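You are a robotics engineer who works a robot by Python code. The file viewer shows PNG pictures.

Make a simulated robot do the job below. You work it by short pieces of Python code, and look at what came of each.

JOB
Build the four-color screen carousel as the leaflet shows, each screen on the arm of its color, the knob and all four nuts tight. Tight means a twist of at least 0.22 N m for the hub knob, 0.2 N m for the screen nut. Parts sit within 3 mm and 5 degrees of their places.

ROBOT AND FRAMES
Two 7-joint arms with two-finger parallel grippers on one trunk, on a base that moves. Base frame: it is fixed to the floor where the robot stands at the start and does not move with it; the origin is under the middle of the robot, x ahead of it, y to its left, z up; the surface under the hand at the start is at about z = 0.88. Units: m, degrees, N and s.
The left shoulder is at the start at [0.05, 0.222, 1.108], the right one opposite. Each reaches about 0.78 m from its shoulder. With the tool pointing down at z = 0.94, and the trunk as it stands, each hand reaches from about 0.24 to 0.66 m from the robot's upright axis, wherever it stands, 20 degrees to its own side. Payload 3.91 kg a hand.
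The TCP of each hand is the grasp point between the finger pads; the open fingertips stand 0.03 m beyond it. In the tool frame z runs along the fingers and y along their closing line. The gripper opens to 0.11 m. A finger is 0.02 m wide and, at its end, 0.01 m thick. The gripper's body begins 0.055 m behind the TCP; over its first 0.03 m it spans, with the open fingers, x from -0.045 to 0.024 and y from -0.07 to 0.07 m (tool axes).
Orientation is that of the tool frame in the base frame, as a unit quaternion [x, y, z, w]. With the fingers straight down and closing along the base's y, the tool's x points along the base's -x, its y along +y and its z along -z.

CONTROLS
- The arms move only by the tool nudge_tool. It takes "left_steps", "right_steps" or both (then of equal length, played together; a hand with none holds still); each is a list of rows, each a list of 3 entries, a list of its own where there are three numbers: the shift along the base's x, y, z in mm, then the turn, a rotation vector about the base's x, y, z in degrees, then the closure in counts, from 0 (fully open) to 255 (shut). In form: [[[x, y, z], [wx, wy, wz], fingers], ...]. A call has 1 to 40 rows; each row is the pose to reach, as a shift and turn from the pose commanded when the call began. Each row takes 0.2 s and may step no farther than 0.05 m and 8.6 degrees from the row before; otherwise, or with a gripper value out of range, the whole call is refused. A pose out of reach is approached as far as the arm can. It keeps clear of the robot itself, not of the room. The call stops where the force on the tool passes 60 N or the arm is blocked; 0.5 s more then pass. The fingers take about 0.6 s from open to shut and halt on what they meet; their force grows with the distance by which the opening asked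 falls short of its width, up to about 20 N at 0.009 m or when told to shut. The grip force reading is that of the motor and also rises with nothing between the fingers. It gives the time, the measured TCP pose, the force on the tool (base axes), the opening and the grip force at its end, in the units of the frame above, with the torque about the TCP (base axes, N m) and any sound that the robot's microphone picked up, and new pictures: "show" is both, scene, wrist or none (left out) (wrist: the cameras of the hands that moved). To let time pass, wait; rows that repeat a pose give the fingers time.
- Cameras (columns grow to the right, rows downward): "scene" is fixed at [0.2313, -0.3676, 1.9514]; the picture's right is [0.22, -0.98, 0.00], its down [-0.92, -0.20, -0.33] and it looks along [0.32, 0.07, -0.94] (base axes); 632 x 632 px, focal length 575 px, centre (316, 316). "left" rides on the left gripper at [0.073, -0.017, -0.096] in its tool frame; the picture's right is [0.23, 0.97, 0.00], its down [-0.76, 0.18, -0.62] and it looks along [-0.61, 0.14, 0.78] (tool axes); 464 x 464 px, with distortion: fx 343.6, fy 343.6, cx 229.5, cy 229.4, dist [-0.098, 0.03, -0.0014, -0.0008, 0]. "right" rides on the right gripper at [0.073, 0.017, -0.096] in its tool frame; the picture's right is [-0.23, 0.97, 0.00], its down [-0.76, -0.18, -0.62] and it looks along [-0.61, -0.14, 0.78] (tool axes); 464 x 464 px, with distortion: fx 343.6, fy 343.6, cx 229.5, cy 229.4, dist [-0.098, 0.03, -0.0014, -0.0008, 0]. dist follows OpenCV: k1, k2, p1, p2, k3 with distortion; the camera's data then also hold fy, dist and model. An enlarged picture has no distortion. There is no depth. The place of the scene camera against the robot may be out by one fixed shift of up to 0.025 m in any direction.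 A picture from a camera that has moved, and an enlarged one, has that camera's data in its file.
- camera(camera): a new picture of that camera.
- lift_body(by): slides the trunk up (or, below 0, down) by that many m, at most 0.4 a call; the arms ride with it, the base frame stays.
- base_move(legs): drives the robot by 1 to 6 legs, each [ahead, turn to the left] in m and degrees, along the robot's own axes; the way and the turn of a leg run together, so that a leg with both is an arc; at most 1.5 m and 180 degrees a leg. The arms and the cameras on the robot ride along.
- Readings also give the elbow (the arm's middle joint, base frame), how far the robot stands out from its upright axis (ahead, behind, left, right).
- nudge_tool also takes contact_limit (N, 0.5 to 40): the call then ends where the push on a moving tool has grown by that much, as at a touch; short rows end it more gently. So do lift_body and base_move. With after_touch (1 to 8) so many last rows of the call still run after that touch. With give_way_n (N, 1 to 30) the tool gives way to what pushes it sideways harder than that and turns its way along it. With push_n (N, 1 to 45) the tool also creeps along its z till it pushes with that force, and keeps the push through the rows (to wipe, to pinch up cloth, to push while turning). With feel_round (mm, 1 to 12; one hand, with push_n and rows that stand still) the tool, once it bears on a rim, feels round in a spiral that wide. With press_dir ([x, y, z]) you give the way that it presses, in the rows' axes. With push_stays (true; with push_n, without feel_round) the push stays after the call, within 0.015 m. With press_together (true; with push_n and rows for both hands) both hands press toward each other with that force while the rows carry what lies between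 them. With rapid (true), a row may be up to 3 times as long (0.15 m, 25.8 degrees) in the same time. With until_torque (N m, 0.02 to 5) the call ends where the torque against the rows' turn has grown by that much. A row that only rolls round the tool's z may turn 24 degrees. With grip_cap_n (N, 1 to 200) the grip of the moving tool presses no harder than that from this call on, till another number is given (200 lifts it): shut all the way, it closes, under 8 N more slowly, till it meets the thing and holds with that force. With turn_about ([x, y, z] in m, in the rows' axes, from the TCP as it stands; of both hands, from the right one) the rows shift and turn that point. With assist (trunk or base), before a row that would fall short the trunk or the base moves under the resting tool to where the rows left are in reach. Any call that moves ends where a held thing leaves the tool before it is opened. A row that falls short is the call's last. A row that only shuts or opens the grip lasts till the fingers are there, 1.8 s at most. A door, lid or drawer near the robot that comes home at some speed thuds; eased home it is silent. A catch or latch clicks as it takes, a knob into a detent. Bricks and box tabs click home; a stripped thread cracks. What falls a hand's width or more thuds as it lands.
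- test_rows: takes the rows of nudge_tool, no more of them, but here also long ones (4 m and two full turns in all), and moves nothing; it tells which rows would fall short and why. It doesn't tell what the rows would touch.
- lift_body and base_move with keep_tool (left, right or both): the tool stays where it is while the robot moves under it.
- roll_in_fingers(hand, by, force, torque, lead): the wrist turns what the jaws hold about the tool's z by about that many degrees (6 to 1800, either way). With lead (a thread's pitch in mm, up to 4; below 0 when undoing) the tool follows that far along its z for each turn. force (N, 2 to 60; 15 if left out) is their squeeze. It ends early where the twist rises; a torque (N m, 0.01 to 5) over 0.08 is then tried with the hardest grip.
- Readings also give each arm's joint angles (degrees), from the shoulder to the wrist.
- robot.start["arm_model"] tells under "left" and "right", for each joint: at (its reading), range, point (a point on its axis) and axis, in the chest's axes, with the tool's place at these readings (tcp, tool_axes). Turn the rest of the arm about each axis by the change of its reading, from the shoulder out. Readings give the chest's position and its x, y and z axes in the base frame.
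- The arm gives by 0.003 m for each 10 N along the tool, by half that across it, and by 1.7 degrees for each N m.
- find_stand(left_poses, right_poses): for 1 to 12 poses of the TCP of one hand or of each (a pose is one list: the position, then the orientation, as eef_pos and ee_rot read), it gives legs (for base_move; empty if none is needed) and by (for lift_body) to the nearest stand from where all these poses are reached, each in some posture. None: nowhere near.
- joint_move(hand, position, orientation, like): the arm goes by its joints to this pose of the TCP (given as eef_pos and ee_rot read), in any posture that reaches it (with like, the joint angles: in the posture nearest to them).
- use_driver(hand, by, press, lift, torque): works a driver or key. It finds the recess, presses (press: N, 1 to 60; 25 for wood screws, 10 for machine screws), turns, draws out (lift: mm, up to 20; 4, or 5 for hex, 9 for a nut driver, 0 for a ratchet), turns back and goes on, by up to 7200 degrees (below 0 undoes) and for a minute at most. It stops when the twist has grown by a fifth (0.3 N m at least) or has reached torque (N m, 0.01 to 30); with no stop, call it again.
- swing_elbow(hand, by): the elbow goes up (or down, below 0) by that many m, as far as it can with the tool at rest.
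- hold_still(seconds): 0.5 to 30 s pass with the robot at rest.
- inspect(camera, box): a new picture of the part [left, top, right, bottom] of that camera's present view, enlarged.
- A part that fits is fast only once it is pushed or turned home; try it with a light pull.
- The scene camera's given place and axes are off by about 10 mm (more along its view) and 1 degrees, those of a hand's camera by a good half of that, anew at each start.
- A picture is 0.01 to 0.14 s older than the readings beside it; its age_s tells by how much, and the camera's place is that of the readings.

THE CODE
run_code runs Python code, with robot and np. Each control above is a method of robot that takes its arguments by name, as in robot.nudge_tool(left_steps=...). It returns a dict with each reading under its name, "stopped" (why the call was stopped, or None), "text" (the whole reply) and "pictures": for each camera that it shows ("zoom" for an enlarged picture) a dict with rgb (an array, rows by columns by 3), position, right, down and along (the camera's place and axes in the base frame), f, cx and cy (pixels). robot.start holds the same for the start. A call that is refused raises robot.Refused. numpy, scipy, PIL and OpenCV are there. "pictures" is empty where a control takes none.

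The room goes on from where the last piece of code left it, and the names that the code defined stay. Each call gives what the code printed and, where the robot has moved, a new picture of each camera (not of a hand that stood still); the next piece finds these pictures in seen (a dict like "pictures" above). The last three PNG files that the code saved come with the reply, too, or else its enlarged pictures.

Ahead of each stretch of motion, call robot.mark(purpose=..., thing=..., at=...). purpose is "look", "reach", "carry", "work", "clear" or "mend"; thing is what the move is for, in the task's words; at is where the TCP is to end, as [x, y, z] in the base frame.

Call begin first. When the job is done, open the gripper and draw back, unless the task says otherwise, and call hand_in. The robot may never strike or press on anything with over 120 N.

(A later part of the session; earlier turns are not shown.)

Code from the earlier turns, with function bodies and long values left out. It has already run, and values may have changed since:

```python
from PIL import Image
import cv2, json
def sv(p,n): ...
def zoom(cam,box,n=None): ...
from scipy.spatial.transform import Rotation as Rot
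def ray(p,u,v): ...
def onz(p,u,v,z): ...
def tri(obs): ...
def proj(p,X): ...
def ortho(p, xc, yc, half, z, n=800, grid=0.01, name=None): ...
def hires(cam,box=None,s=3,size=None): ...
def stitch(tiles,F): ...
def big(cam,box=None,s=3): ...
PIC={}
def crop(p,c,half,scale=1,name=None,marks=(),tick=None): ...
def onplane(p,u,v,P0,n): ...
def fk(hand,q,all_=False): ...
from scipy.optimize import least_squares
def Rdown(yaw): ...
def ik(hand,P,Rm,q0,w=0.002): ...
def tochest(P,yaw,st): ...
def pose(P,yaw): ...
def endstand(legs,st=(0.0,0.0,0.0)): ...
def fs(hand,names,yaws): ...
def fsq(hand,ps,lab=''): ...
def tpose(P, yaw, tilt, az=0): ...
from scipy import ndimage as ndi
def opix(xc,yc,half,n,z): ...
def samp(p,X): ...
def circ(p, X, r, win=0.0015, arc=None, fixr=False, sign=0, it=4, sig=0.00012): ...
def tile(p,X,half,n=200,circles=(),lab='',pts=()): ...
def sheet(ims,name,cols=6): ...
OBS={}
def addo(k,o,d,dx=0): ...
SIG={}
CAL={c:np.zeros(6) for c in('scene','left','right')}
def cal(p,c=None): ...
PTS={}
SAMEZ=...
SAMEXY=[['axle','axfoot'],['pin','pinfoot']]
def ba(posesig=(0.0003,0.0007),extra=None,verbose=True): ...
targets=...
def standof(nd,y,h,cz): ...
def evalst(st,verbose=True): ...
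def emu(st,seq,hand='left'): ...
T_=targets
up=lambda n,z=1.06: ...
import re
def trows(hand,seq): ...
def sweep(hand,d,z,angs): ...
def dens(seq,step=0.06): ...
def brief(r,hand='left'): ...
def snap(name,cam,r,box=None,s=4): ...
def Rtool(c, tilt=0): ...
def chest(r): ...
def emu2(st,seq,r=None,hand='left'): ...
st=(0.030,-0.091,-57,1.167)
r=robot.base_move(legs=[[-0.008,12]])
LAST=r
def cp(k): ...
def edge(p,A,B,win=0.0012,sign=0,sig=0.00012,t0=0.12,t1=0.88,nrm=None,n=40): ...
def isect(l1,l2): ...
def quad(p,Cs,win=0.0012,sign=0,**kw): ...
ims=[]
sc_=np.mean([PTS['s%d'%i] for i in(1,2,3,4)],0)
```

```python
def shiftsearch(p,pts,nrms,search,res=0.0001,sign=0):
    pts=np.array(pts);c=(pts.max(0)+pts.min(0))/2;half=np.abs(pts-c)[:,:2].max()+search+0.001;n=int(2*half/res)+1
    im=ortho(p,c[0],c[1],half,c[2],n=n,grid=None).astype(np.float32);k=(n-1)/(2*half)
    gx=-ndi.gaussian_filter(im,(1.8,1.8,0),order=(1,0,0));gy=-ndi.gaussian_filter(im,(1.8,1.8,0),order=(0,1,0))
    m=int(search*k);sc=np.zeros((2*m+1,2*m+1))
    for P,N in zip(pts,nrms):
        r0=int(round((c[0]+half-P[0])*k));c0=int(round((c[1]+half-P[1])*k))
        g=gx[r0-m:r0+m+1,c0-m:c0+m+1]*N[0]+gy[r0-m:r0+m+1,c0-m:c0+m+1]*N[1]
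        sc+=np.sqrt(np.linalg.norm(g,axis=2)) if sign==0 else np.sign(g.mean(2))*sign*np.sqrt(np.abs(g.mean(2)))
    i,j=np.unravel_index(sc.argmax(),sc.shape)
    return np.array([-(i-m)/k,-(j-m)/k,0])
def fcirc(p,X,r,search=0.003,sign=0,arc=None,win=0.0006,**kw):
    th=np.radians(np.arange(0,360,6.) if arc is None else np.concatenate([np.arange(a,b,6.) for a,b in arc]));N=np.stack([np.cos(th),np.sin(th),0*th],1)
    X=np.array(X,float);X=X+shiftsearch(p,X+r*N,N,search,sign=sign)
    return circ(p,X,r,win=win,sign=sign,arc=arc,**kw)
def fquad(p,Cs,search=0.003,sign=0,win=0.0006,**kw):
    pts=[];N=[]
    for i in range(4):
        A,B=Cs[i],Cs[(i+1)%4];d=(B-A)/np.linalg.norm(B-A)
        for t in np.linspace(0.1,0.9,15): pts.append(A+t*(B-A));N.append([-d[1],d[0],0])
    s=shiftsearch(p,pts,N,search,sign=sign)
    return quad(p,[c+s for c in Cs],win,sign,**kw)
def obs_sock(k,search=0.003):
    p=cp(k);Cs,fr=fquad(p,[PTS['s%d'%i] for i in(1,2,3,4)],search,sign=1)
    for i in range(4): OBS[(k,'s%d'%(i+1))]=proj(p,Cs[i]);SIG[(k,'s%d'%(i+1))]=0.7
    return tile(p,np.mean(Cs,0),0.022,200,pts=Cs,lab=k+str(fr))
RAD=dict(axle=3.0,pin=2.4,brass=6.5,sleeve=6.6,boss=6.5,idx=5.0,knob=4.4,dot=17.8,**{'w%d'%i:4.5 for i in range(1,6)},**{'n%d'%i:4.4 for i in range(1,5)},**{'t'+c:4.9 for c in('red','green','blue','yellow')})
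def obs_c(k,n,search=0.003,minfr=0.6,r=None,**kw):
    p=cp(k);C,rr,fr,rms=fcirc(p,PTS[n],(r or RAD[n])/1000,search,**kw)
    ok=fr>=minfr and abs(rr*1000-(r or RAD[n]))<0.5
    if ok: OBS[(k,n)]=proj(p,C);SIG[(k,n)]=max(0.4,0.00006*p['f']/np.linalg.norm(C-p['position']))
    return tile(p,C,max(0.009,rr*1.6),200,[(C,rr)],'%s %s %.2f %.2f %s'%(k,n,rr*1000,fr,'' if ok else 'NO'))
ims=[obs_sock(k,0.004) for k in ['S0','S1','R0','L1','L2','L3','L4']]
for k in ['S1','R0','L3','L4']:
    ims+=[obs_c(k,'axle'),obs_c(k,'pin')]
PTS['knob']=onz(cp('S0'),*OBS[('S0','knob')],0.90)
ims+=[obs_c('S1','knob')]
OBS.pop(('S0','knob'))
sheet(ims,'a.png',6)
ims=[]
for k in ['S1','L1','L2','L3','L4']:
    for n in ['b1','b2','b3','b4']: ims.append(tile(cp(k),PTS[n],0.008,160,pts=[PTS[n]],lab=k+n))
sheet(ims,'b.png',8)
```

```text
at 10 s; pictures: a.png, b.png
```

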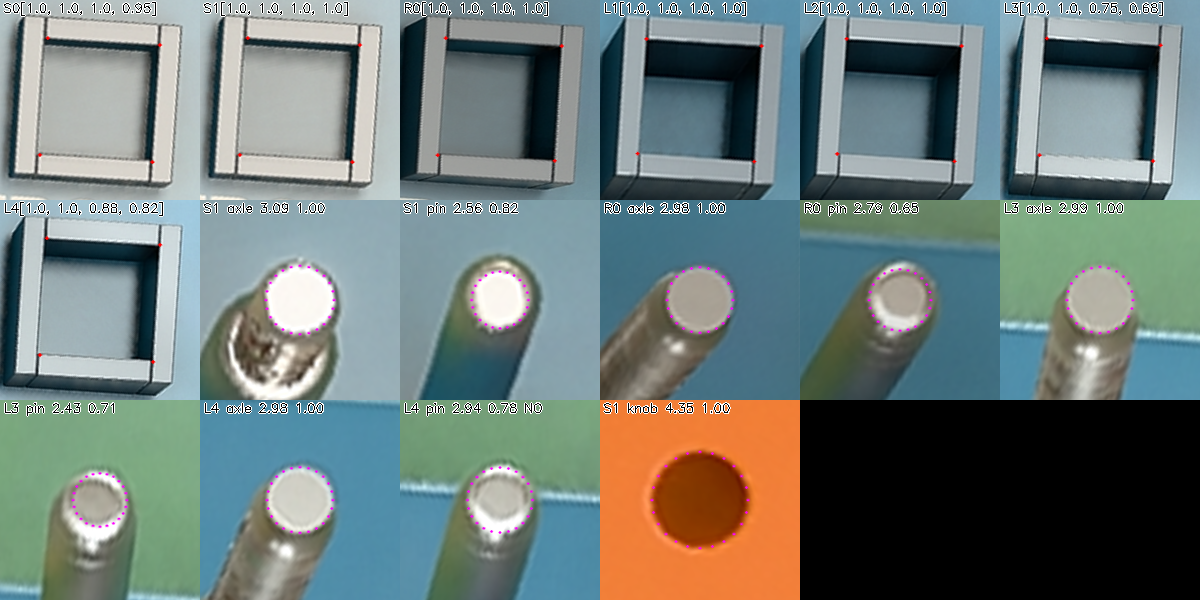

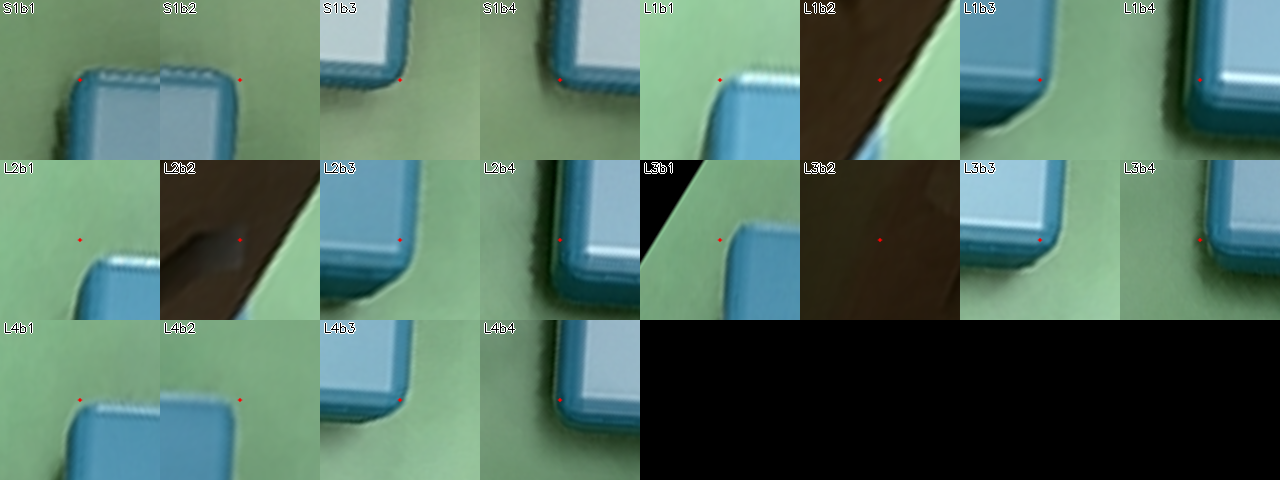

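```python
for k in list(OBS):
    if k[1] in('b1','b2','b3','b4','st1','st2'): OBS.pop(k)
bb={'S1':dict(b1=(96,88),b2=(58,87),b3=(66,62),b4=(91,63)),'L1':dict(b1=(93,86),b3=(76,66),b4=(101,70)),'L2':dict(b1=(103,108),b3=(80,81),b4=(106,85)),'L3':dict(b1=(101,76),b3=(84,64),b4=(110,66)),'L4':dict(b1=(85,95),b2=(60,85),b3=(72,70),b4=(98,78))}
for k,d in bb.items():
    for n,(c,r_) in d.items():
        P=PTS[n];OBS[(k,n)]=proj(cp(k),opix(P[0],P[1],0.008,160,P[2])(c,r_));SIG[(k,n)]=1.2
for k in list(OBS):
    if k[1]=='pin': SIG[k]=1.2
def extra(P,C):
    return [(P['knob'][2]-0.901)/0.003,(P['boss'][2]-0.915)/0.005,(P['idx'][2]-0.892)/0.003]
sd=ba(posesig=(0.0006,0.0016),extra=extra)
for n in ['axle','axfoot','pin','s1','s2','s3','s4','b1','b2','b3','b4','sleeve','p1','q1','w1','w5','brass','n1','knob']: print(n,PTS[n],sd[n])
```

```text
scene [-5.64 -1.92  8.99] [-0.397  0.64   0.726] sd [2.86 3.3  4.05] [0.144 0.13  0.216]
left [ 2.81  0.82 -1.17] [-0.433 -0.584  0.171] sd [1.59 2.31 2.59] [0.125 0.174 0.18 ]
right [-2.54 -0.02  1.22] [ 0.409  0.376 -0.521] sd [1.95 2.4  2.6 ] [0.132 0.187 0.202]
L0 22 med 0.12 max 1.7 q2 [ 0.1  -0.03 -0.04] [-0.029  0.01  -0.037]
L1 7 med 0.37 max 1.0 s4 [-0.16 -0.05  0.06] [ 0.004 -0.026  0.001]
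L2 7 med 0.56 max 1.3 s4 [ 0.24  0.21 -0.09] [-0.032  0.092 -0.002]
L3 9 med 0.65 max 1.8 pin [ 0.03 -0.49  0.06] [ 0.066 -0.028 -0.062]
L4 9 med 0.48 max 0.8 s4 [-0.15  0.36 -0.02] [-0.028 -0.072  0.119]
R0 12 med 0.68 max 1.2 pin [-0.06 -0.    0.03] [ 0.02   0.018 -0.024]
S0 34 med 0.14 max 2.2 q2
S1 11 med 0.57 max 1.4 b1
axle [ 0.4601 -0.4727  0.9877] [0.0031 0.003  0.0034]
axfoot [ 0.46   -0.4727  0.8902] [0.0031 0.003  0.0038]
pin [ 0.4918 -0.4446  0.9598] [0.0032 0.003  0.0035]
s1 [ 0.3397 -0.4523  0.9031] [0.0026 0.0027 0.0037]
s2 [ 0.3381 -0.4776  0.9031] [0.0026 0.0028 0.0037]
s3 [ 0.3123 -0.476   0.9032] [0.0025 0.0027 0.0038]
s4 [ 0.3138 -0.4506  0.9031] [0.0025 0.0026 0.0037]
b1 [ 0.5477 -0.3948  0.8902] [0.0034 0.0029 0.0038]
b2 [ 0.5372 -0.5602  0.8902] [0.0037 0.0036 0.0038]
b3 [ 0.287  -0.5438  0.8902] [0.0026 0.003  0.0038]
b4 [ 0.2976 -0.3789  0.8902] [0.0022 0.0023 0.0038]
sleeve [0.5605 0.1776 0.9336] [0.0033 0.0028 0.0036]
p1 [0.549  0.1389 0.9324] [0.0033 0.0027 0.0037]
q1 [0.6013 0.0636 0.9034] [0.0035 0.0027 0.0037]
w1 [0.6114 0.1562 0.8883] [0.0036 0.003  0.0037]
w5 [ 0.4794 -0.0248  0.8883] [0.0027 0.0021 0.0037]
brass [ 0.6849 -0.0039  0.8963] [0.0039 0.0029 0.0037]
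n1 [0.6292 0.2436 0.8993] [0.0037 0.0033 0.0037]
knob [0.5758 0.2612 0.901 ] [0.0032 0.0036 0.003 ]
at 10 s; pictures: none, as the robot has not moved
```

```python
# nominal camera pose in the tool frame, from the pictures
def camtool(p):
    Rt=Rot.from_quat(p['quat']).as_matrix();R=np.stack([p['right'],p['down'],p['along']],1)
    return Rt.T@(np.array(p['position'])-p['pos']),Rt.T@R
for k in ['L0','L1','L2','L3','L4']:
    t,R=camtool(PIC[k]);print(k,t,Rot.from_matrix(R).as_rotvec(degrees=True))
p=PIC['L1'];print(p['f'],p['cx'],p['cy'])
za=zoom('left',[40,120,118,198]);zb=zoom('left',[315,175,393,253])
a=crop(za,(232,232),232,1.5,tick=50);b=crop(zb,(232,232),232,1.5,tick=50)
b=np.clip((b/255.)**0.6*255,0,255).astype(np.uint8);a=np.clip((a/255.)**0.6*255,0,255).astype(np.uint8)
sheet([a,b],'a.png')
```

```text
L0 [ 0.0729 -0.0165 -0.0949] [-32.3023 -25.8797  73.7121]
L1 [ 0.0724 -0.0178 -0.0963] [-32.5836 -25.7628  73.6225]
L2 [ 0.0741 -0.0177 -0.0951] [-32.6024 -25.9448  73.664 ]
L3 [ 0.0741 -0.0164 -0.0963] [-32.4958 -25.8537  73.9285]
L4 [ 0.0747 -0.0178 -0.0938] [-32.5966 -25.8692  73.6126]
1030.8000000000002 735.7039188467701 739.0159318745285
at 10 s; pictures: a.png
```

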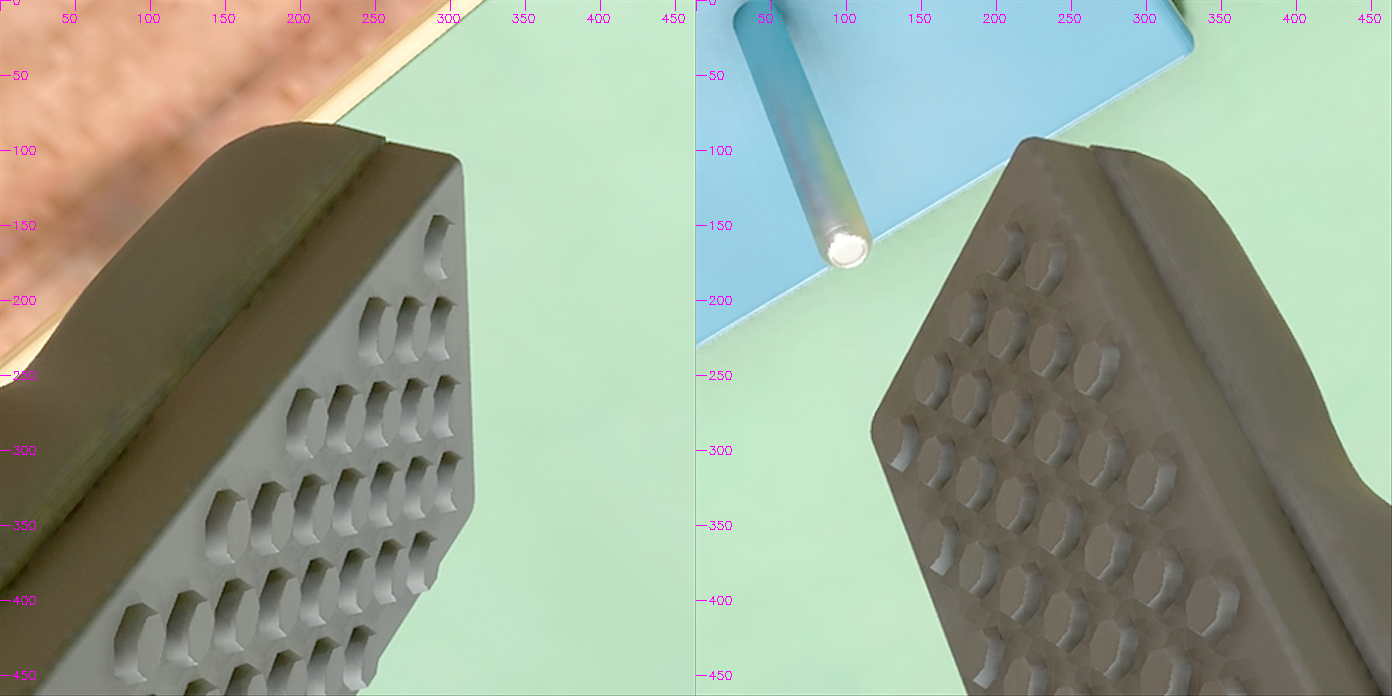

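```python
for k in ['L0','L1','L2','L3','L4']:
    p=PIC[k];print(k,p['position'],p['right'],p['along'],p['pos'])
tc=np.array([0.073,-0.017,-0.096])
Rc=Rot.from_matrix([camtool(PIC[k])[1] for k in ['L0','L1','L2','L3','L4']]).mean().as_matrix();print(Rc.T)
def intool(z,c=None):
    q=dict(z,cam='left',position=tc,right=Rc[:,0],down=Rc[:,1],along=Rc[:,2]);return cal(q,c)
def padview(z,y,n=600):
    xs=np.linspace(-0.02,0.02,n);zs=np.linspace(-0.005,0.035,n)
    Z,X=np.meshgrid(zs,xs,indexing='ij')
    im=samp(intool(z),np.stack([X,np.full_like(X,y),Z],-1));im=np.clip((np.clip(im,0,255)/255.)**0.6*255,0,255).astype(np.uint8)
    for v in(-0.01,0,0.01): c=int((v+0.02)/0.04*(n-1));cv2.line(im,(c,0),(c,n),(255,0,255),1)
    c=int(0.035/0.04*(n-1));cv2.line(im,(0,c),(n,c),(255,0,255),1)
    return im
sheet([padview(PIC['L4'],-0.05505),padview(PIC['L4'],0.05505)],'a.png')
```

```text
L0 [0.3288 0.006  1.2654] [-0.2293  0.9734 -0.0018] [ 0.6075  0.1416 -0.7817] [0.4019 0.0228 1.1707]
L1 [ 0.115  -0.3083  1.2655] [ 0.8395  0.5433 -0.0015] [ 0.3383 -0.5249 -0.7811] [ 0.156  -0.3707  1.1693]
L2 [ 0.1146 -0.3091  1.3239] [ 0.8405  0.542  -0.002 ] [ 0.3368 -0.5253 -0.7815] [ 0.156  -0.3728  1.2287]
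L3 [ 0.1602 -0.4061  1.3256] [ 0.8251  0.565  -0.001 ] [ 0.3528 -0.5164 -0.7804] [ 0.2026 -0.4693  1.2295]
L4 [ 0.2172 -0.3651  1.3246] [ 0.6859  0.7277 -0.0027] [ 0.4535 -0.4304 -0.7804] [ 0.2731 -0.4178  1.2308]
[[ 0.2277  0.9737  0.001 ]
 [-0.7609  0.1786 -0.6239]
 [-0.6076  0.1413  0.7815]]
at 10 s; pictures: a.png
```

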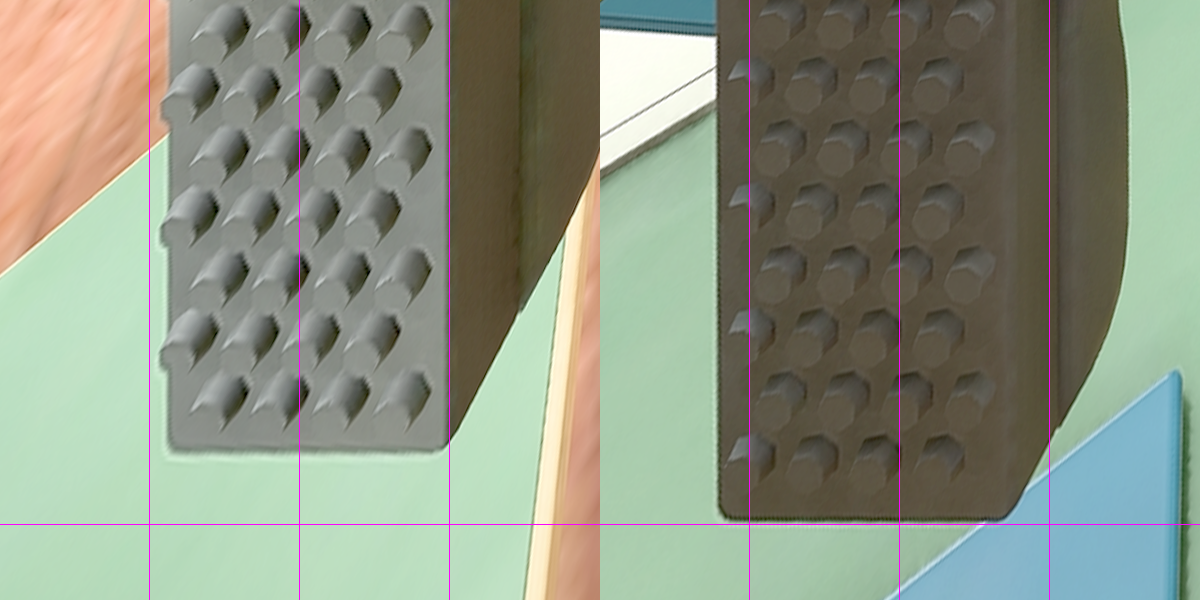

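```python
MOUNT={'left':(np.array([0.0733,-0.0171,-0.0956]),Rc)}
tR,RR=camtool(PIC['R0']);MOUNT['right']=(np.array([0.0733,0.0171,-0.0956]),RR)
def fuse(p):
    if p['cam']=='scene' or 'Tp' in p: return
    t0,R0m=MOUNT[p['cam']]
    R=np.stack([p['right'],p['down'],p['along']],1)
    Rt=Rot.from_matrix([R@R0m.T,Rot.from_quat(p['quat']).as_matrix()]).mean().as_matrix()
    p['TR']=Rt;p['Tp']=(p['pos']+np.array(p['position'])-Rt@t0)/2;p['d']=np.zeros(6)
def toolpose(p,d=None):
    d=p['d'] if d is None else d
    return p['Tp']+d[:3],Rot.from_rotvec(d[3:]).as_matrix()@p['TR']
def camof(p,c=None,d=None,tool=False):
    c=CAL[p['cam']] if c is None else c
    if p['cam']=='scene': return cal(p,c)
    t0,R0m=MOUNT[p['cam']];t=t0+R0m@c[:3];R=R0m@Rot.from_rotvec(c[3:]).as_matrix()
    if not tool:
        P,Rt=toolpose(p,d);t=P+Rt@t;R=Rt@R
    return dict(rgb=p['rgb'],f=p['f'],cx=p['cx'],cy=p['cy'],position=t,right=R[:,0],down=R[:,1],along=R[:,2])
def cp(k): fuse(PIC[k]);return camof(PIC[k])
for k in PIC: PIC[k].pop('d',None);fuse(PIC[k])
PAR=dict(w=0.0098,zt=0.03,yp=0.0006,xc=0.0)
PRI=dict(w=(0.01,0.001),zt=(0.03,0.002),yp=(0.0006,0.0006),xc=(0,0.0003))
PADOBS=[] # (pic, opening, side, xsign, uv)
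q=intool(PIC['L4'])
for side,xs,c,r_ in [(-1,-1,170,450),(-1,1,450,450),(1,-1,118,519),(1,1,413,519)]:
    PADOBS.append(('L4',0.1101,side,xs,proj(q,[-0.02+c/599*0.04,side*0.05505,-0.005+r_/599*0.04])))
from scipy.sparse import lil_matrix
def ba(posesig=(0.00045,0.0011),extra=None,verbose=True,show=None):
    names=sorted({n for k,n in OBS}); pics=[k for k in PIC if any(kk==k for kk,n in OBS)]; cams=list(CAL);pn=list(PAR)
    hp=[k for k in pics if PIC[k]['cam']!='scene']
    for k in hp: fuse(PIC[k])
    for n in names:
        if n not in PTS:
            ob=[(cp(k),*OBS[(k,m)]) for k,m in OBS if m==n]
            PTS[n]=tri(ob)[0] if len(ob)>1 else onz(*ob[0],0.895)
    ix={n:i for i,n in enumerate(names)}
    by={k:[n for kk,n in OBS if kk==k] for k in pics}
    uv={k:np.array([OBS[(k,n)] for n in by[k]]) for k in pics};sg={k:np.array([SIG.get((k,n),0.5) for n in by[k]])[:,None] for k in pics};ii={k:[ix[n] for n in by[k]] for k in pics}
    o1=18+len(pn);o2=o1+6*len(hp)
    def un(x):
        return {c:x[6*i:6*i+6] for i,c in enumerate(cams)},dict(zip(pn,x[18:o1])),{k:x[o1+6*i:o1+6+6*i] for i,k in enumerate(hp)},x[o2:].reshape(-1,3)
    def f(x,det=False):
        C,A,D,P=un(x);r=[];dd={}
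        for k in pics:
            e=proj(camof(PIC[k],C[PIC[k]['cam']],D.get(k)),P[ii[k]])-uv[k]
            dd[k]=e;r.append((e/sg[k]).ravel())
        pe=[]
        for k,op,side,xs,u in PADOBS:
            pe.append(proj(camof(PIC[k],C['left'],tool=True),[A['xc']+xs*A['w'],side*(op/2+A['yp']),A['zt']])-u)
        r.append(np.ravel(pe)/2.5)
        if det: return dd,pe
        r.append(np.array([(A[a]-PRI[a][0])/PRI[a][1] for a in pn]))
        for c in cams: r.append(C[c]/(np.r_[0.01,0.01,0.015,[0.015]*3] if c=='scene' else np.r_[[0.004]*3,[0.007]*3]))
        for k in hp: r.append(D[k]/np.r_[[posesig[0]]*3,[posesig[1]]*3])
        for g in SAMEZ:
            g=[ix[n] for n in g if n in ix]
            if len(g)>1:r.append((P[g,2]-P[g,2].mean())/0.0001)
        for g in SAMEXY:
            if g[0] in ix and g[1] in ix:r.append((P[ix[g[0]],:2]-P[ix[g[1]],:2])/0.0002)
        r.append((P[:,2]-0.9)/0.3)
        if extra: r.append(np.array(extra({n:P[i] for n,i in ix.items()},A)))
        return np.concatenate(r)
    x0=np.r_[np.concatenate([CAL[c] for c in cams]),[PAR[a] for a in pn],np.concatenate([PIC[k]['d'] for k in hp]),np.concatenate([PTS[n] for n in names])]
    s=least_squares(f,x0,x_scale=1e-3,loss='soft_l1',f_scale=2.5,max_nfev=25)
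    C,A,D,P=un(s.x)
    for c in cams: CAL[c]=C[c].copy()
    PAR.update(A)
    for k in hp: PIC[k]['d']=D[k].copy()
    for n in names: PTS[n]=P[ix[n]].copy()
    cov=np.linalg.pinv(s.jac.T@s.jac);sd=np.sqrt(np.diag(cov))
    if verbose:
        for i,c in enumerate(cams[:2]): print(c,np.round(CAL[c][:3]*1000,2),np.round(np.degrees(CAL[c][3:]),3),'sd',np.round(sd[6*i:6*i+3]*1000,2),np.round(np.degrees(sd[6*i+3:6*i+6]),3))
        print({a:round(float(PAR[a])*1000,2) for a in pn},np.round(sd[18:o1]*1000,2))
        dd,pe=f(s.x,True);print('pad',np.round(np.ravel(pe),1))
        for k in (pics if show is None else pics[-show:]):
            e=np.linalg.norm(dd[k],axis=1);print(k,len(e),'med %.2f'%np.median(e),'max %.1f'%e.max(),by[k][e.argmax()],*( [np.round(D[k][:3]*1000,2),np.round(np.degrees(D[k][3:]),3)] if k in D else []))
    return {n:sd[o2+3*i:][:3] for n,i in ix.items()}
sd=ba(extra=extra)
def pp(*ns):
    for n in ns: print(n,PTS[n],np.round(sd[n]*1000,1) if n in sd else '')
pp('axle','axfoot','pin','s1','sleeve','p1','q1','w1','w5','brass','n1','knob')
```

```text
scene [-6.52 -2.61 10.66] [-0.442  0.57   0.59 ] sd [1.96 2.28 2.2 ] [0.132 0.099 0.087]
left [ 3.95 -0.18 -1.24] [-0.387 -0.537  0.06 ] sd [0.34 1.1  1.68] [0.109 0.108 0.068]
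{'w': 9.69, 'zt': 29.67, 'yp': 0.33, 'xc': -0.07} [0.17 1.68 0.52 0.3 ]
pad [-0.2  0.2  0.2 -1.   0.3 -0.4  0.   0.8]
L0 22 med 0.14 max 1.7 q2 [0.08 0.11 0.02] [-0.022 -0.017  0.046]
R0 12 med 0.80 max 1.2 s4 [ 0.01 -0.02 -0.02] [0.003 0.009 0.017]
S0 34 med 0.17 max 2.2 q2
L1 7 med 0.41 max 1.2 s4 [-0.18 -0.35  0.1 ] [-0.034  0.002 -0.011]
S1 11 med 0.65 max 1.5 b1
L2 7 med 0.51 max 1.4 s4 [ 0.27 -0.07  0.27] [-0.01  -0.056  0.038]
L3 9 med 0.59 max 1.6 pin [-0.24  0.53 -0.15] [ 0.046  0.05  -0.009]
L4 9 med 0.41 max 1.0 b4 [ 0.05 -0.18 -0.2 ] [ 0.007 -0.003 -0.071]
axle [ 0.4603 -0.4707  0.987 ] [1.3 1.  2.3]
axfoot [ 0.4603 -0.4706  0.8894] [1.3 1.1 2.5]
pin [ 0.4919 -0.4425  0.9591] [1.4 1.  2.4]
s1 [ 0.34   -0.4507  0.9021] [1.1 1.  2.5]
sleeve [0.5586 0.1786 0.9342] [1.5 1.1 2.5]
p1 [0.5471 0.1399 0.933 ] [1.6 1.1 2.6]
q1 [0.5995 0.065  0.9041] [1.7 1.  2.5]
w1 [0.6094 0.1575 0.889 ] [1.6 1.2 2.4]
w5 [ 0.4781 -0.0235  0.8889] [1.2 0.6 2.4]
brass [ 0.6831 -0.0022  0.8969] [1.8 0.9 2.4]
n1 [0.6269 0.2447 0.8999] [1.7 1.4 2.4]
knob [0.5738 0.2625 0.901 ] [1.6 2.3 3. ]
at 10 s; pictures: none, as the robot has not moved
```

```python
from scipy.interpolate import PchipInterpolator
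from scipy.spatial.transform import Slerp
def cnt(w): return int(np.clip(round(255*(1-w/0.1101)),0,255))
ST=dict(p=toolpose(PIC['L4'])[0].copy(),R=Rot.from_matrix(toolpose(PIC['L4'])[1]),g=0,c=None)
def cof(R,near):
    x=R.apply([1,0,0]);c=np.degrees(np.arctan2(x[1],x[0]));return c+360*round((near-c)/360)
ST['c']=cof(ST['R'],-236);print(ST['p'],ST['c'])
def mkrows(wps,v=0.04,w=7.0,acc=0.012,blend=0.05,tail=0,lean=None):
    # wps: (position, c, fingers) ; straight lines with rounded corners, eased start and end
    P=[ST['p']]+[np.array(a[0],float) for a in wps];C=[ST['c']]+[a[1] for a in wps];G=[ST['g']]+[a[2] for a in wps]
    V=np.array([np.r_[p,c*v/w,g*1e-9] for p,c,g in zip(P,C,G)])
    pts=[V[0]]
    for i in range(1,len(V)-1):
        a,b=V[i-1]-V[i],V[i+1]-V[i];la,lb=np.linalg.norm(a[:3])+1e-9,np.linalg.norm(b[:3])+1e-9
        d=min(blend,la*0.5,lb*0.5)
        A,B=V[i]+a*d/la,V[i]+b*d/lb
        for t in np.linspace(0,1,15): pts.append((1-t)**2*A+2*t*(1-t)*V[i]+t*t*B)
    pts.append(V[-1]);pts=np.array(pts);dl=np.diff(pts,axis=0)
    s=np.r_[0,np.cumsum(np.maximum(np.linalg.norm(dl[:,:3],axis=1),np.abs(dl[:,3]))+1e-10)];L=s[-1]
    n=1
    while True:
        st=np.minimum(v,acc*np.minimum(np.arange(n)+0.7,n-np.arange(n)-0.5))
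        if st.sum()>=L: break
        n+=1
    ss=np.cumsum(st)*L/st.sum()
    Q=np.stack([np.interp(ss,s,pts[:,j]) for j in range(5)],1)
    err=(Rtool(ST['c']).inv()*ST['R']).as_rotvec();e1=np.zeros(3) if lean is None else np.radians(lean)
    rows=[];prev=np.zeros(3)
    for q,sx in zip(Q,ss):
        u=min(1,sx/L*1.5);R=Rtool(q[3]*w/v)*Rot.from_rotvec(err*(1-u)+e1*u)
        rv=(R*ST['R'].inv()).as_rotvec();nn=np.linalg.norm(rv)
        if nn>1e-6: rv=min([rv*(1+k*2*np.pi/nn) for k in(-1,0,1)],key=lambda x:np.linalg.norm(x-prev))
        prev=rv
        rows.append([[round(float(x),3) for x in (q[:3]-ST['p'])*1000],[round(float(x),3) for x in np.degrees(rv)],int(round(q[4]*1e9))])
    rows+= [rows[-1]]*tail
    return rows
def upd(r,rows=None,trust=True):
    # pose estimate: commanded step, blended with the reading
    global LAST
    LAST=r;pm=np.array(r['left_eef_pos']);Rm=Rot.from_quat(r['left_ee_rot'])
    if rows is not None: ST['g']=rows[-1][2]
    if rows is not None and r['stopped'] is None and trust:
        d=np.array(rows[-1][0])/1000;pp_=ST['p']+d;Rp=Rot.from_rotvec(np.radians(rows[-1][1]))*ST['R']
        k=0.25 if np.linalg.norm(d)<0.1 else 0.6
        print('   reading-expected mm',np.round((pm-pp_)*1000,1),'deg',np.round((Rm*Rp.inv()).as_rotvec(degrees=True),2))
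        if np.linalg.norm(pm-pp_)>0.003: k=1
        ST['p']=pp_+k*(pm-pp_);ST['R']=Rot.from_rotvec(k*(Rm*Rp.inv()).as_rotvec())*Rp
        ST['c']=cof(ST['R'],ST['c']+rows[-1][1][2])
    else:
        ST['p']=pm;ST['R']=Rm;ST['c']=cof(Rm,ST['c'])
def run(rows,test=True,trust=True,**kw):
    if test:
        t=robot.test_rows(left_steps=rows)['text']
        if 'every row' not in t: raise RuntimeError(t)
    r=robot.nudge_tool(left_steps=rows,**kw);upd(r,rows,trust);brief(r)
    ex=[l for l in r['text'].split('\n') if not re.match(r'(left_|right_|clock|trunk travel|robot x|stands out|chest)',l)]
    if ex: print('   ',ex)
    return r
def go(wps,v=0.04,w=7.0,acc=0.012,blend=0.05,tail=0,lean=None,**kw):
    rows=mkrows(wps,v,w,acc,blend,tail,lean);print('rows',len(rows));return run(rows,**kw)
robot.mark(purpose='reach',thing='black sleeve',at=[0.5586,0.1786,0.947])
r=go([((0.44,-0.33,1.10),-190,60),((0.56,-0.08,1.04),-150,100),((0.5586,0.1786,1.005),-138,cnt(0.055))],blend=0.12)
snap('L5','left',r,[0,0,464,300],s=3);Image.fromarray(PIC['L5']['rgb']).save('a.png')
```

```text
[ 0.2725 -0.4176  1.2297] -236.5879530828119
rows 23
   reading-expected mm [0.4 1.5 0.3] deg [-0.    0.    0.09]
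stop: None | t 15.1 | pos [0.559, 0.1801, 1.0053] rot [-0.359, 0.933, 0.0, 0.0] | F [0.9, -0.4, 0.2] T [0.05, -0.01, -0.01] | open 0.0548 grip 0.0
   q [92.6, 141.6, -84.7, 109.8, -89.5, 97.2, -113.1] base [0.0324, -0.0974, -56.4] chest [0.0329, -0.0932, 1.1681]
    ["left joints allow a turn about the tool's z of: [60.0, -280.0]", 'stops so far: 1']
at 15 s; pictures: scene, left, a.png
```

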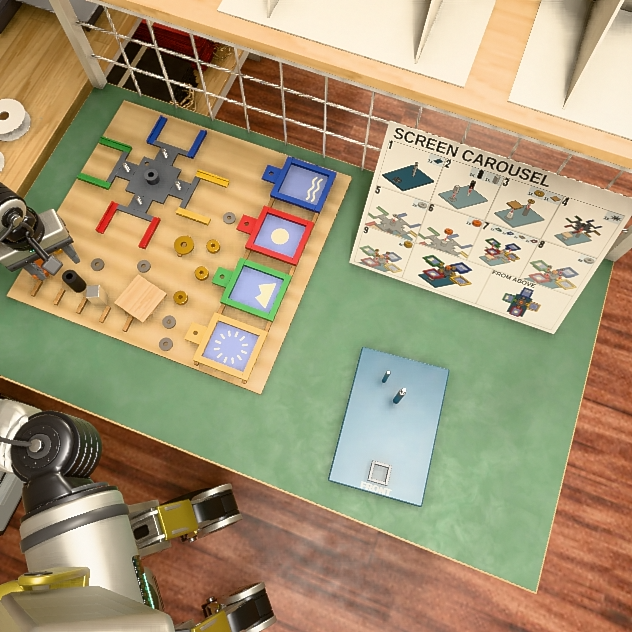

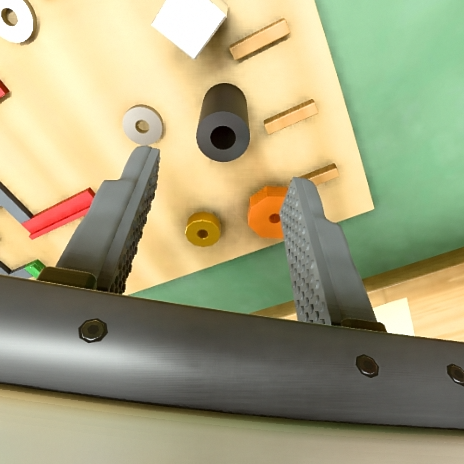

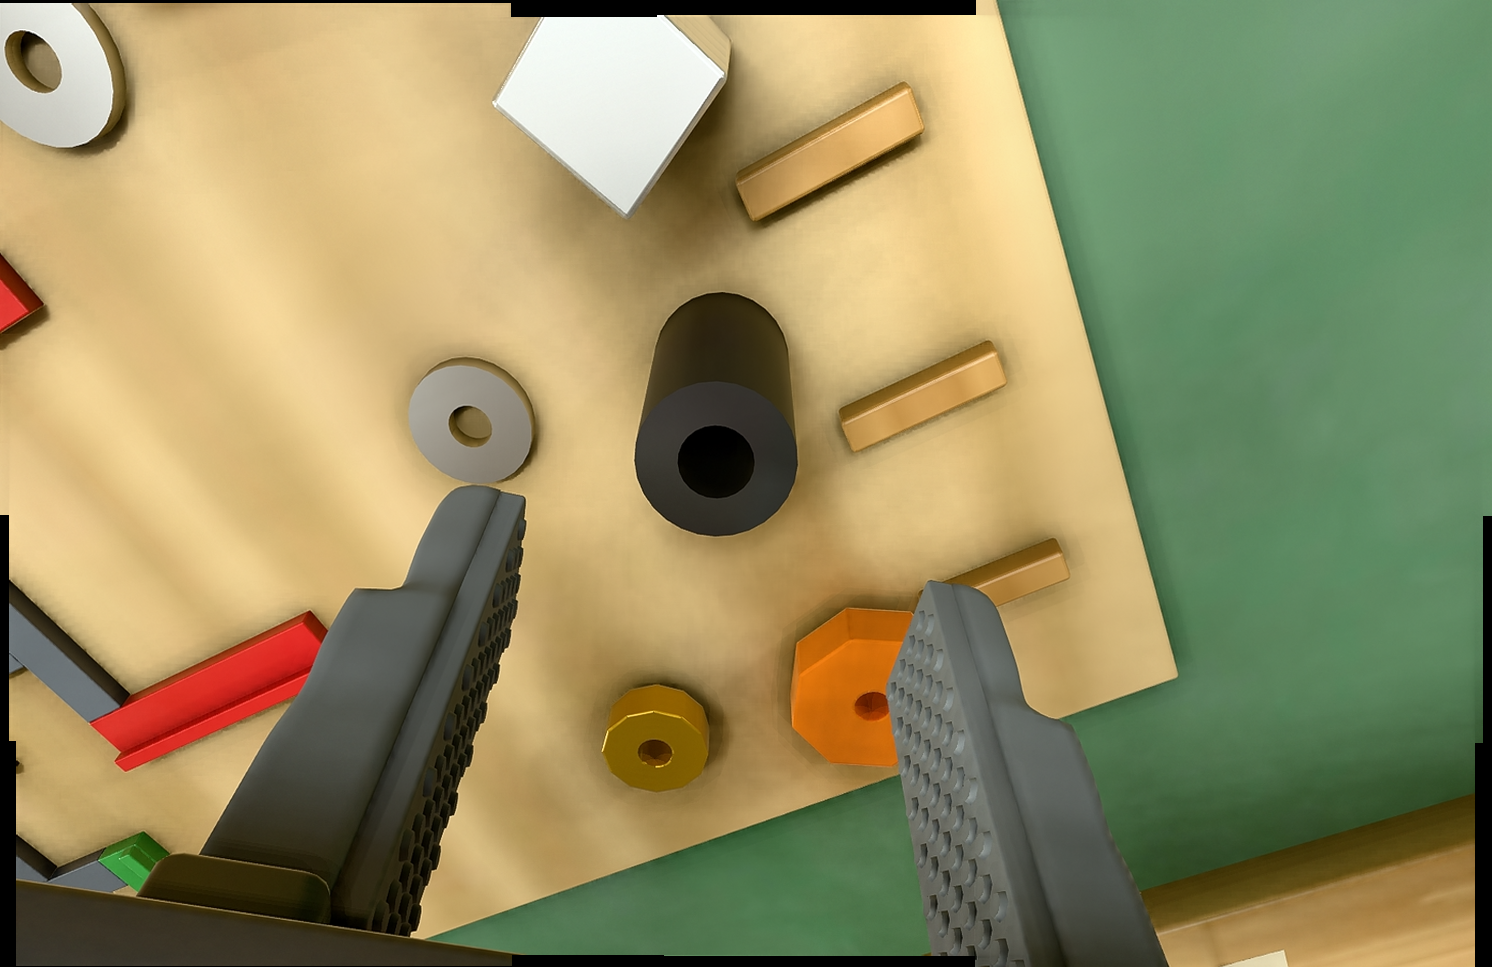

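```python
ims=[obs_c('L5',n,0.004) for n in ['sleeve','w1','w2','n1','knob']]
snap('S2','scene',r,[0,90,360,420],s=5)
def fingerview(k,op,n=500):
    q=camof(PIC[k],tool=True);out=[]
    for side in(-1,1):
        xs=np.linspace(-0.02,0.02,n);zs=np.linspace(-0.005,0.035,n);Z,X=np.meshgrid(zs,xs,indexing='ij')
        im=samp(q,np.stack([X,np.full_like(X,side*(op/2+PAR['yp'])),Z],-1));im=np.clip((np.clip(im,0,255)/255.)**0.6*255,0,255).astype(np.uint8)
        for xs_ in(-1,1): cv2.circle(im,(int((PAR['xc']+xs_*PAR['w']+0.02)/0.04*(n-1)),int((PAR['zt']+0.005)/0.04*(n-1))),2,(255,0,0),-1)
        out.append(im)
    return out
sheet(ims,'a.png');sheet(fingerview('L5',0.0548),'b.png')
sd=ba(extra=extra,show=2);pp('sleeve','w1','n1','knob','axle')
```

```text
scene [-6.86 -2.16 10.16] [-0.401  0.604  0.536] sd [1.73 2.09 1.85] [0.106 0.088 0.07 ]
left [ 4.   -0.69 -0.63] [-0.446 -0.556  0.066] sd [0.3  1.01 1.4 ] [0.082 0.088 0.06 ]
{'w': 9.68, 'zt': 30.19, 'yp': 0.25, 'xc': -0.06} [0.16 1.57 0.42 0.29]
pad [-0.2  0.4  0.1 -0.8  0.3 -0.5  0.1  0.6]
L4 9 med 0.44 max 0.9 b4 [ 0.09 -0.23 -0.18] [-0.003 -0.004 -0.055]
L5 5 med 0.14 max 0.2 w2 [ 0.03 -0.03  0.03] [ 0.015  0.002 -0.096]
sleeve [0.5588 0.1789 0.9333] [0.7 0.7 1.9]
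w1 [0.6098 0.1578 0.8878] [0.8 0.7 1.8]
n1 [0.6272 0.2452 0.8989] [0.9 0.9 1.8]
knob [0.5729 0.2611 0.903 ] [0.9 1.4 2.2]
axle [ 0.461  -0.4712  0.9859] [1.1 0.7 1.9]
at 15 s; pictures: a.png, b.png
```

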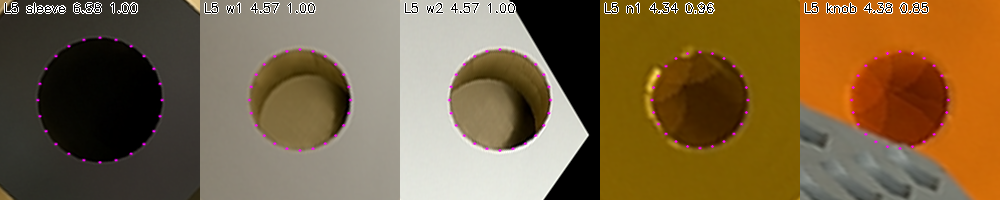

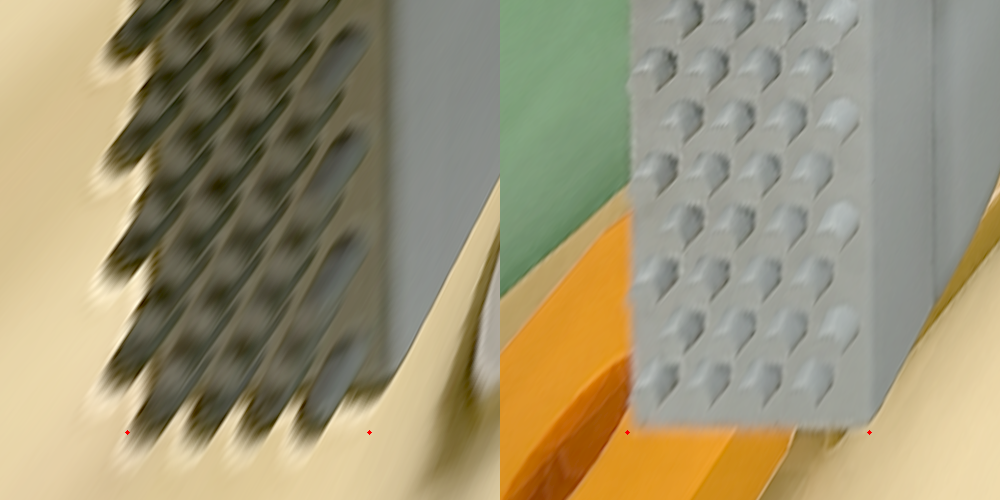

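```python
q=camof(PIC['L5'],tool=True);ims=[];cs=[]
for side,xs in [(-1,1),(1,1),(1,-1)]:
    u=proj(q,[PAR['xc']+xs*PAR['w'],side*(0.0548/2+PAR['yp']),PAR['zt']]);cs.append(u)
    ims.append(crop(PIC['L5'],u,25,8,marks=[u],tick=10))
q4=camof(PIC['L4'],tool=True);ims2=[]
for k,op,side,xs,u in PADOBS[:4]:
    im=crop(PIC['L4'],u,33,6.061,marks=[u],tick=10);ims.append(np.clip((im[:400,:400]/255.)**0.6*255,0,255).astype(np.uint8))
print(cs);sheet(ims,'a.png',4)
```

```text
[array([528.5496, 494.904 ]), array([926.4742, 577.4793]), array([883.4742, 686.9895])]
at 15 s; pictures: a.png
```

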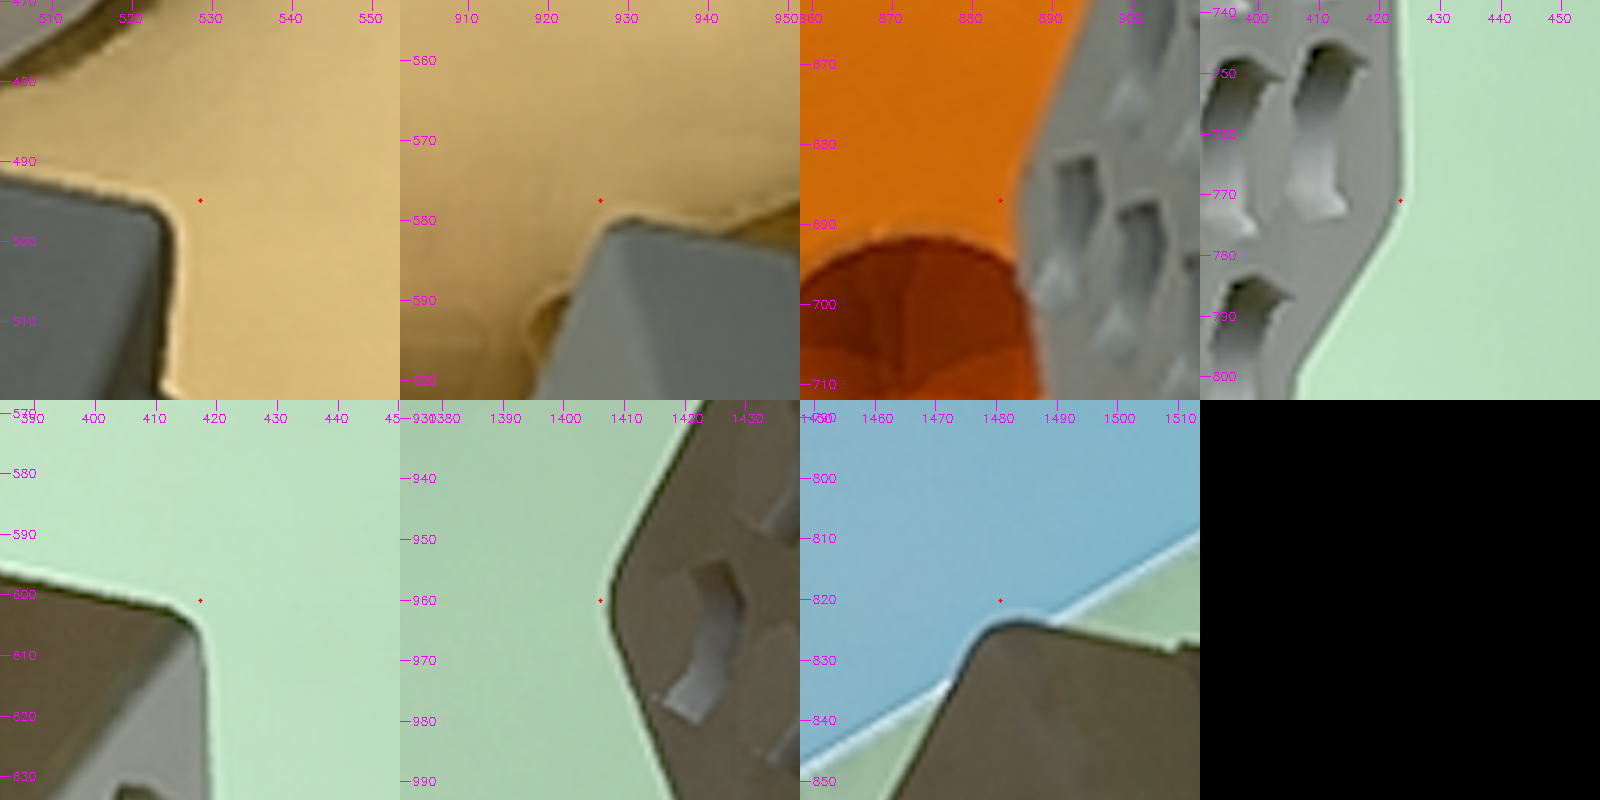

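```python
PADOBS=[('L4',0.1101,-1,-1,np.array([424,772.])),('L4',0.1101,-1,1,np.array([417.6,603.3])),('L4',0.1101,1,-1,np.array([1406.3,960.])),('L4',0.1101,1,1,np.array([1479.7,822.])),
('L5',0.0548,-1,1,np.array([525.5,495.3])),('L5',0.0548,1,1,np.array([927.8,578.8])),('L5',0.0548,1,-1,np.array([884.8,687.5]))]*2
for n in ['axle','w1','w2','w4','w5','n1','knob','sleeve','boss','idx']: obs_c('S2',n,0.001)
sd=ba(extra=extra,show=2);pp('sleeve','w1','n1','knob','axle')
def sync(k):
    P,R=toolpose(PIC[k]);print('sync mm',np.round((P-ST['p'])*1000,2),'tilt deg',np.round(np.degrees(R[:2,2]),2));ST['p']=P.copy();ST['R']=Rot.from_matrix(R);ST['c']=cof(ST['R'],ST['c'])
sync('L5');print(ST['p'])
p=cp('L5');print(circ(p,PTS['sleeve'],0.014,win=0.001,arc=[(-40,130)]));print(circ(p,PTS['w1'],0.013,win=0.001))
for z in [0.882,0.883,0.884]: print(z,circ(p,[*PTS['sleeve'][:2],z],0.014,win=0.001,arc=[(170,280)],fixr=True))
```

```text
scene [-7.64 -1.6  10.3 ] [-0.397  0.634  0.567] sd [1.62 1.96 1.83] [0.1   0.084 0.062]
left [ 4.16 -0.85 -1.35] [-0.446 -0.606  0.09 ] sd [0.26 1.01 1.29] [0.079 0.081 0.053]
{'w': 9.67, 'zt': 30.6, 'yp': 0.64, 'xc': -0.14} [0.1  1.55 0.24 0.29]
pad [-0.7  0.1 -0.2 -0.9  0.2 -0.2  0.4  0.1  1.3  0.8 -0.5  0.1 -0.1 -0.1 -0.7  0.1 -0.2 -0.9  0.2 -0.2  0.4  0.1  1.3  0.8 -0.5  0.1 -0.1 -0.1]
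L5 5 med 0.13 max 0.2 w2 [-0.07  0.03  0.08] [ 0.016  0.005 -0.1  ]
S2 7 med 0.05 max 0.2 w2
sleeve [0.5583 0.1784 0.9341] [0.6 0.6 1.8]
w1 [0.6091 0.1573 0.8887] [0.7 0.6 1.7]
n1 [0.6266 0.2445 0.8997] [0.8 0.8 1.7]
knob [0.5725 0.2607 0.9035] [0.8 1.4 2.2]
axle [ 0.4601 -0.4708  0.9867] [0.9 0.6 1.8]
sync mm [-0.22  1.44  0.1 ] tilt deg [-0.05 -0.04]
[0.5586 0.1809 1.0053]
(array([0.5583, 0.1784, 0.9341]), np.float64(0.013974699612350143), np.float64(1.0), 1.9941383699969026e-05)
(array([0.6091, 0.1573, 0.8887]), np.float64(0.013020159141422526), np.float64(0.95), 2.570575878630766e-05)
0.882 (array([0.5586, 0.1789, 0.882 ]), 0.014, np.float64(1.0), 2.3827456510220692e-05)
0.883 (array([0.5585, 0.1787, 0.883 ]), 0.014, np.float64(1.0), 2.2058910137620635e-05)
0.884 (array([0.5583, 0.1784, 0.884 ]), 0.014, np.float64(1.0), 1.9910641806001073e-05)
at 15 s; pictures: none, as the robot has not moved
```

```python
def grip_rows(P,c,wopen,v=0.025,acc=0.008,g=255):
    rows=mkrows([(P,c,cnt(wopen))],v=v,acc=acc)
    return rows+[[rows[-1][0],rows[-1][1],g]]
P=np.r_[PTS['sleeve'][:2],0.9476]
r=run(grip_rows(P,-138,0.040))
snap('L6','left',r,[100,60,380,300],s=3);Image.fromarray(PIC['L6']['rgb']).save('a.png')
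```

```text
reading-expected mm [ 1.4 -1.9  0.2] deg [-0.02  0.36  0.35]
stop: None | t 17.0 | pos [0.5597, 0.1765, 0.9478] rot [-0.361, 0.932, 0.001, -0.003] | F [0.0, 0.3, 1.7] T [0.0, 0.02, -0.01] | open 0.0268 grip 20.1
   q [96.1, 142.1, -96.5, 110.1, -95.3, 89.2, -112.8] base [0.0324, -0.0974, -56.4] chest [0.0322, -0.0946, 1.1704]
    ["left joints allow a turn about the tool's z of: [60.0, -290.0]", 'stops so far: 1']
at 17 s; pictures: scene, left, a.png
```

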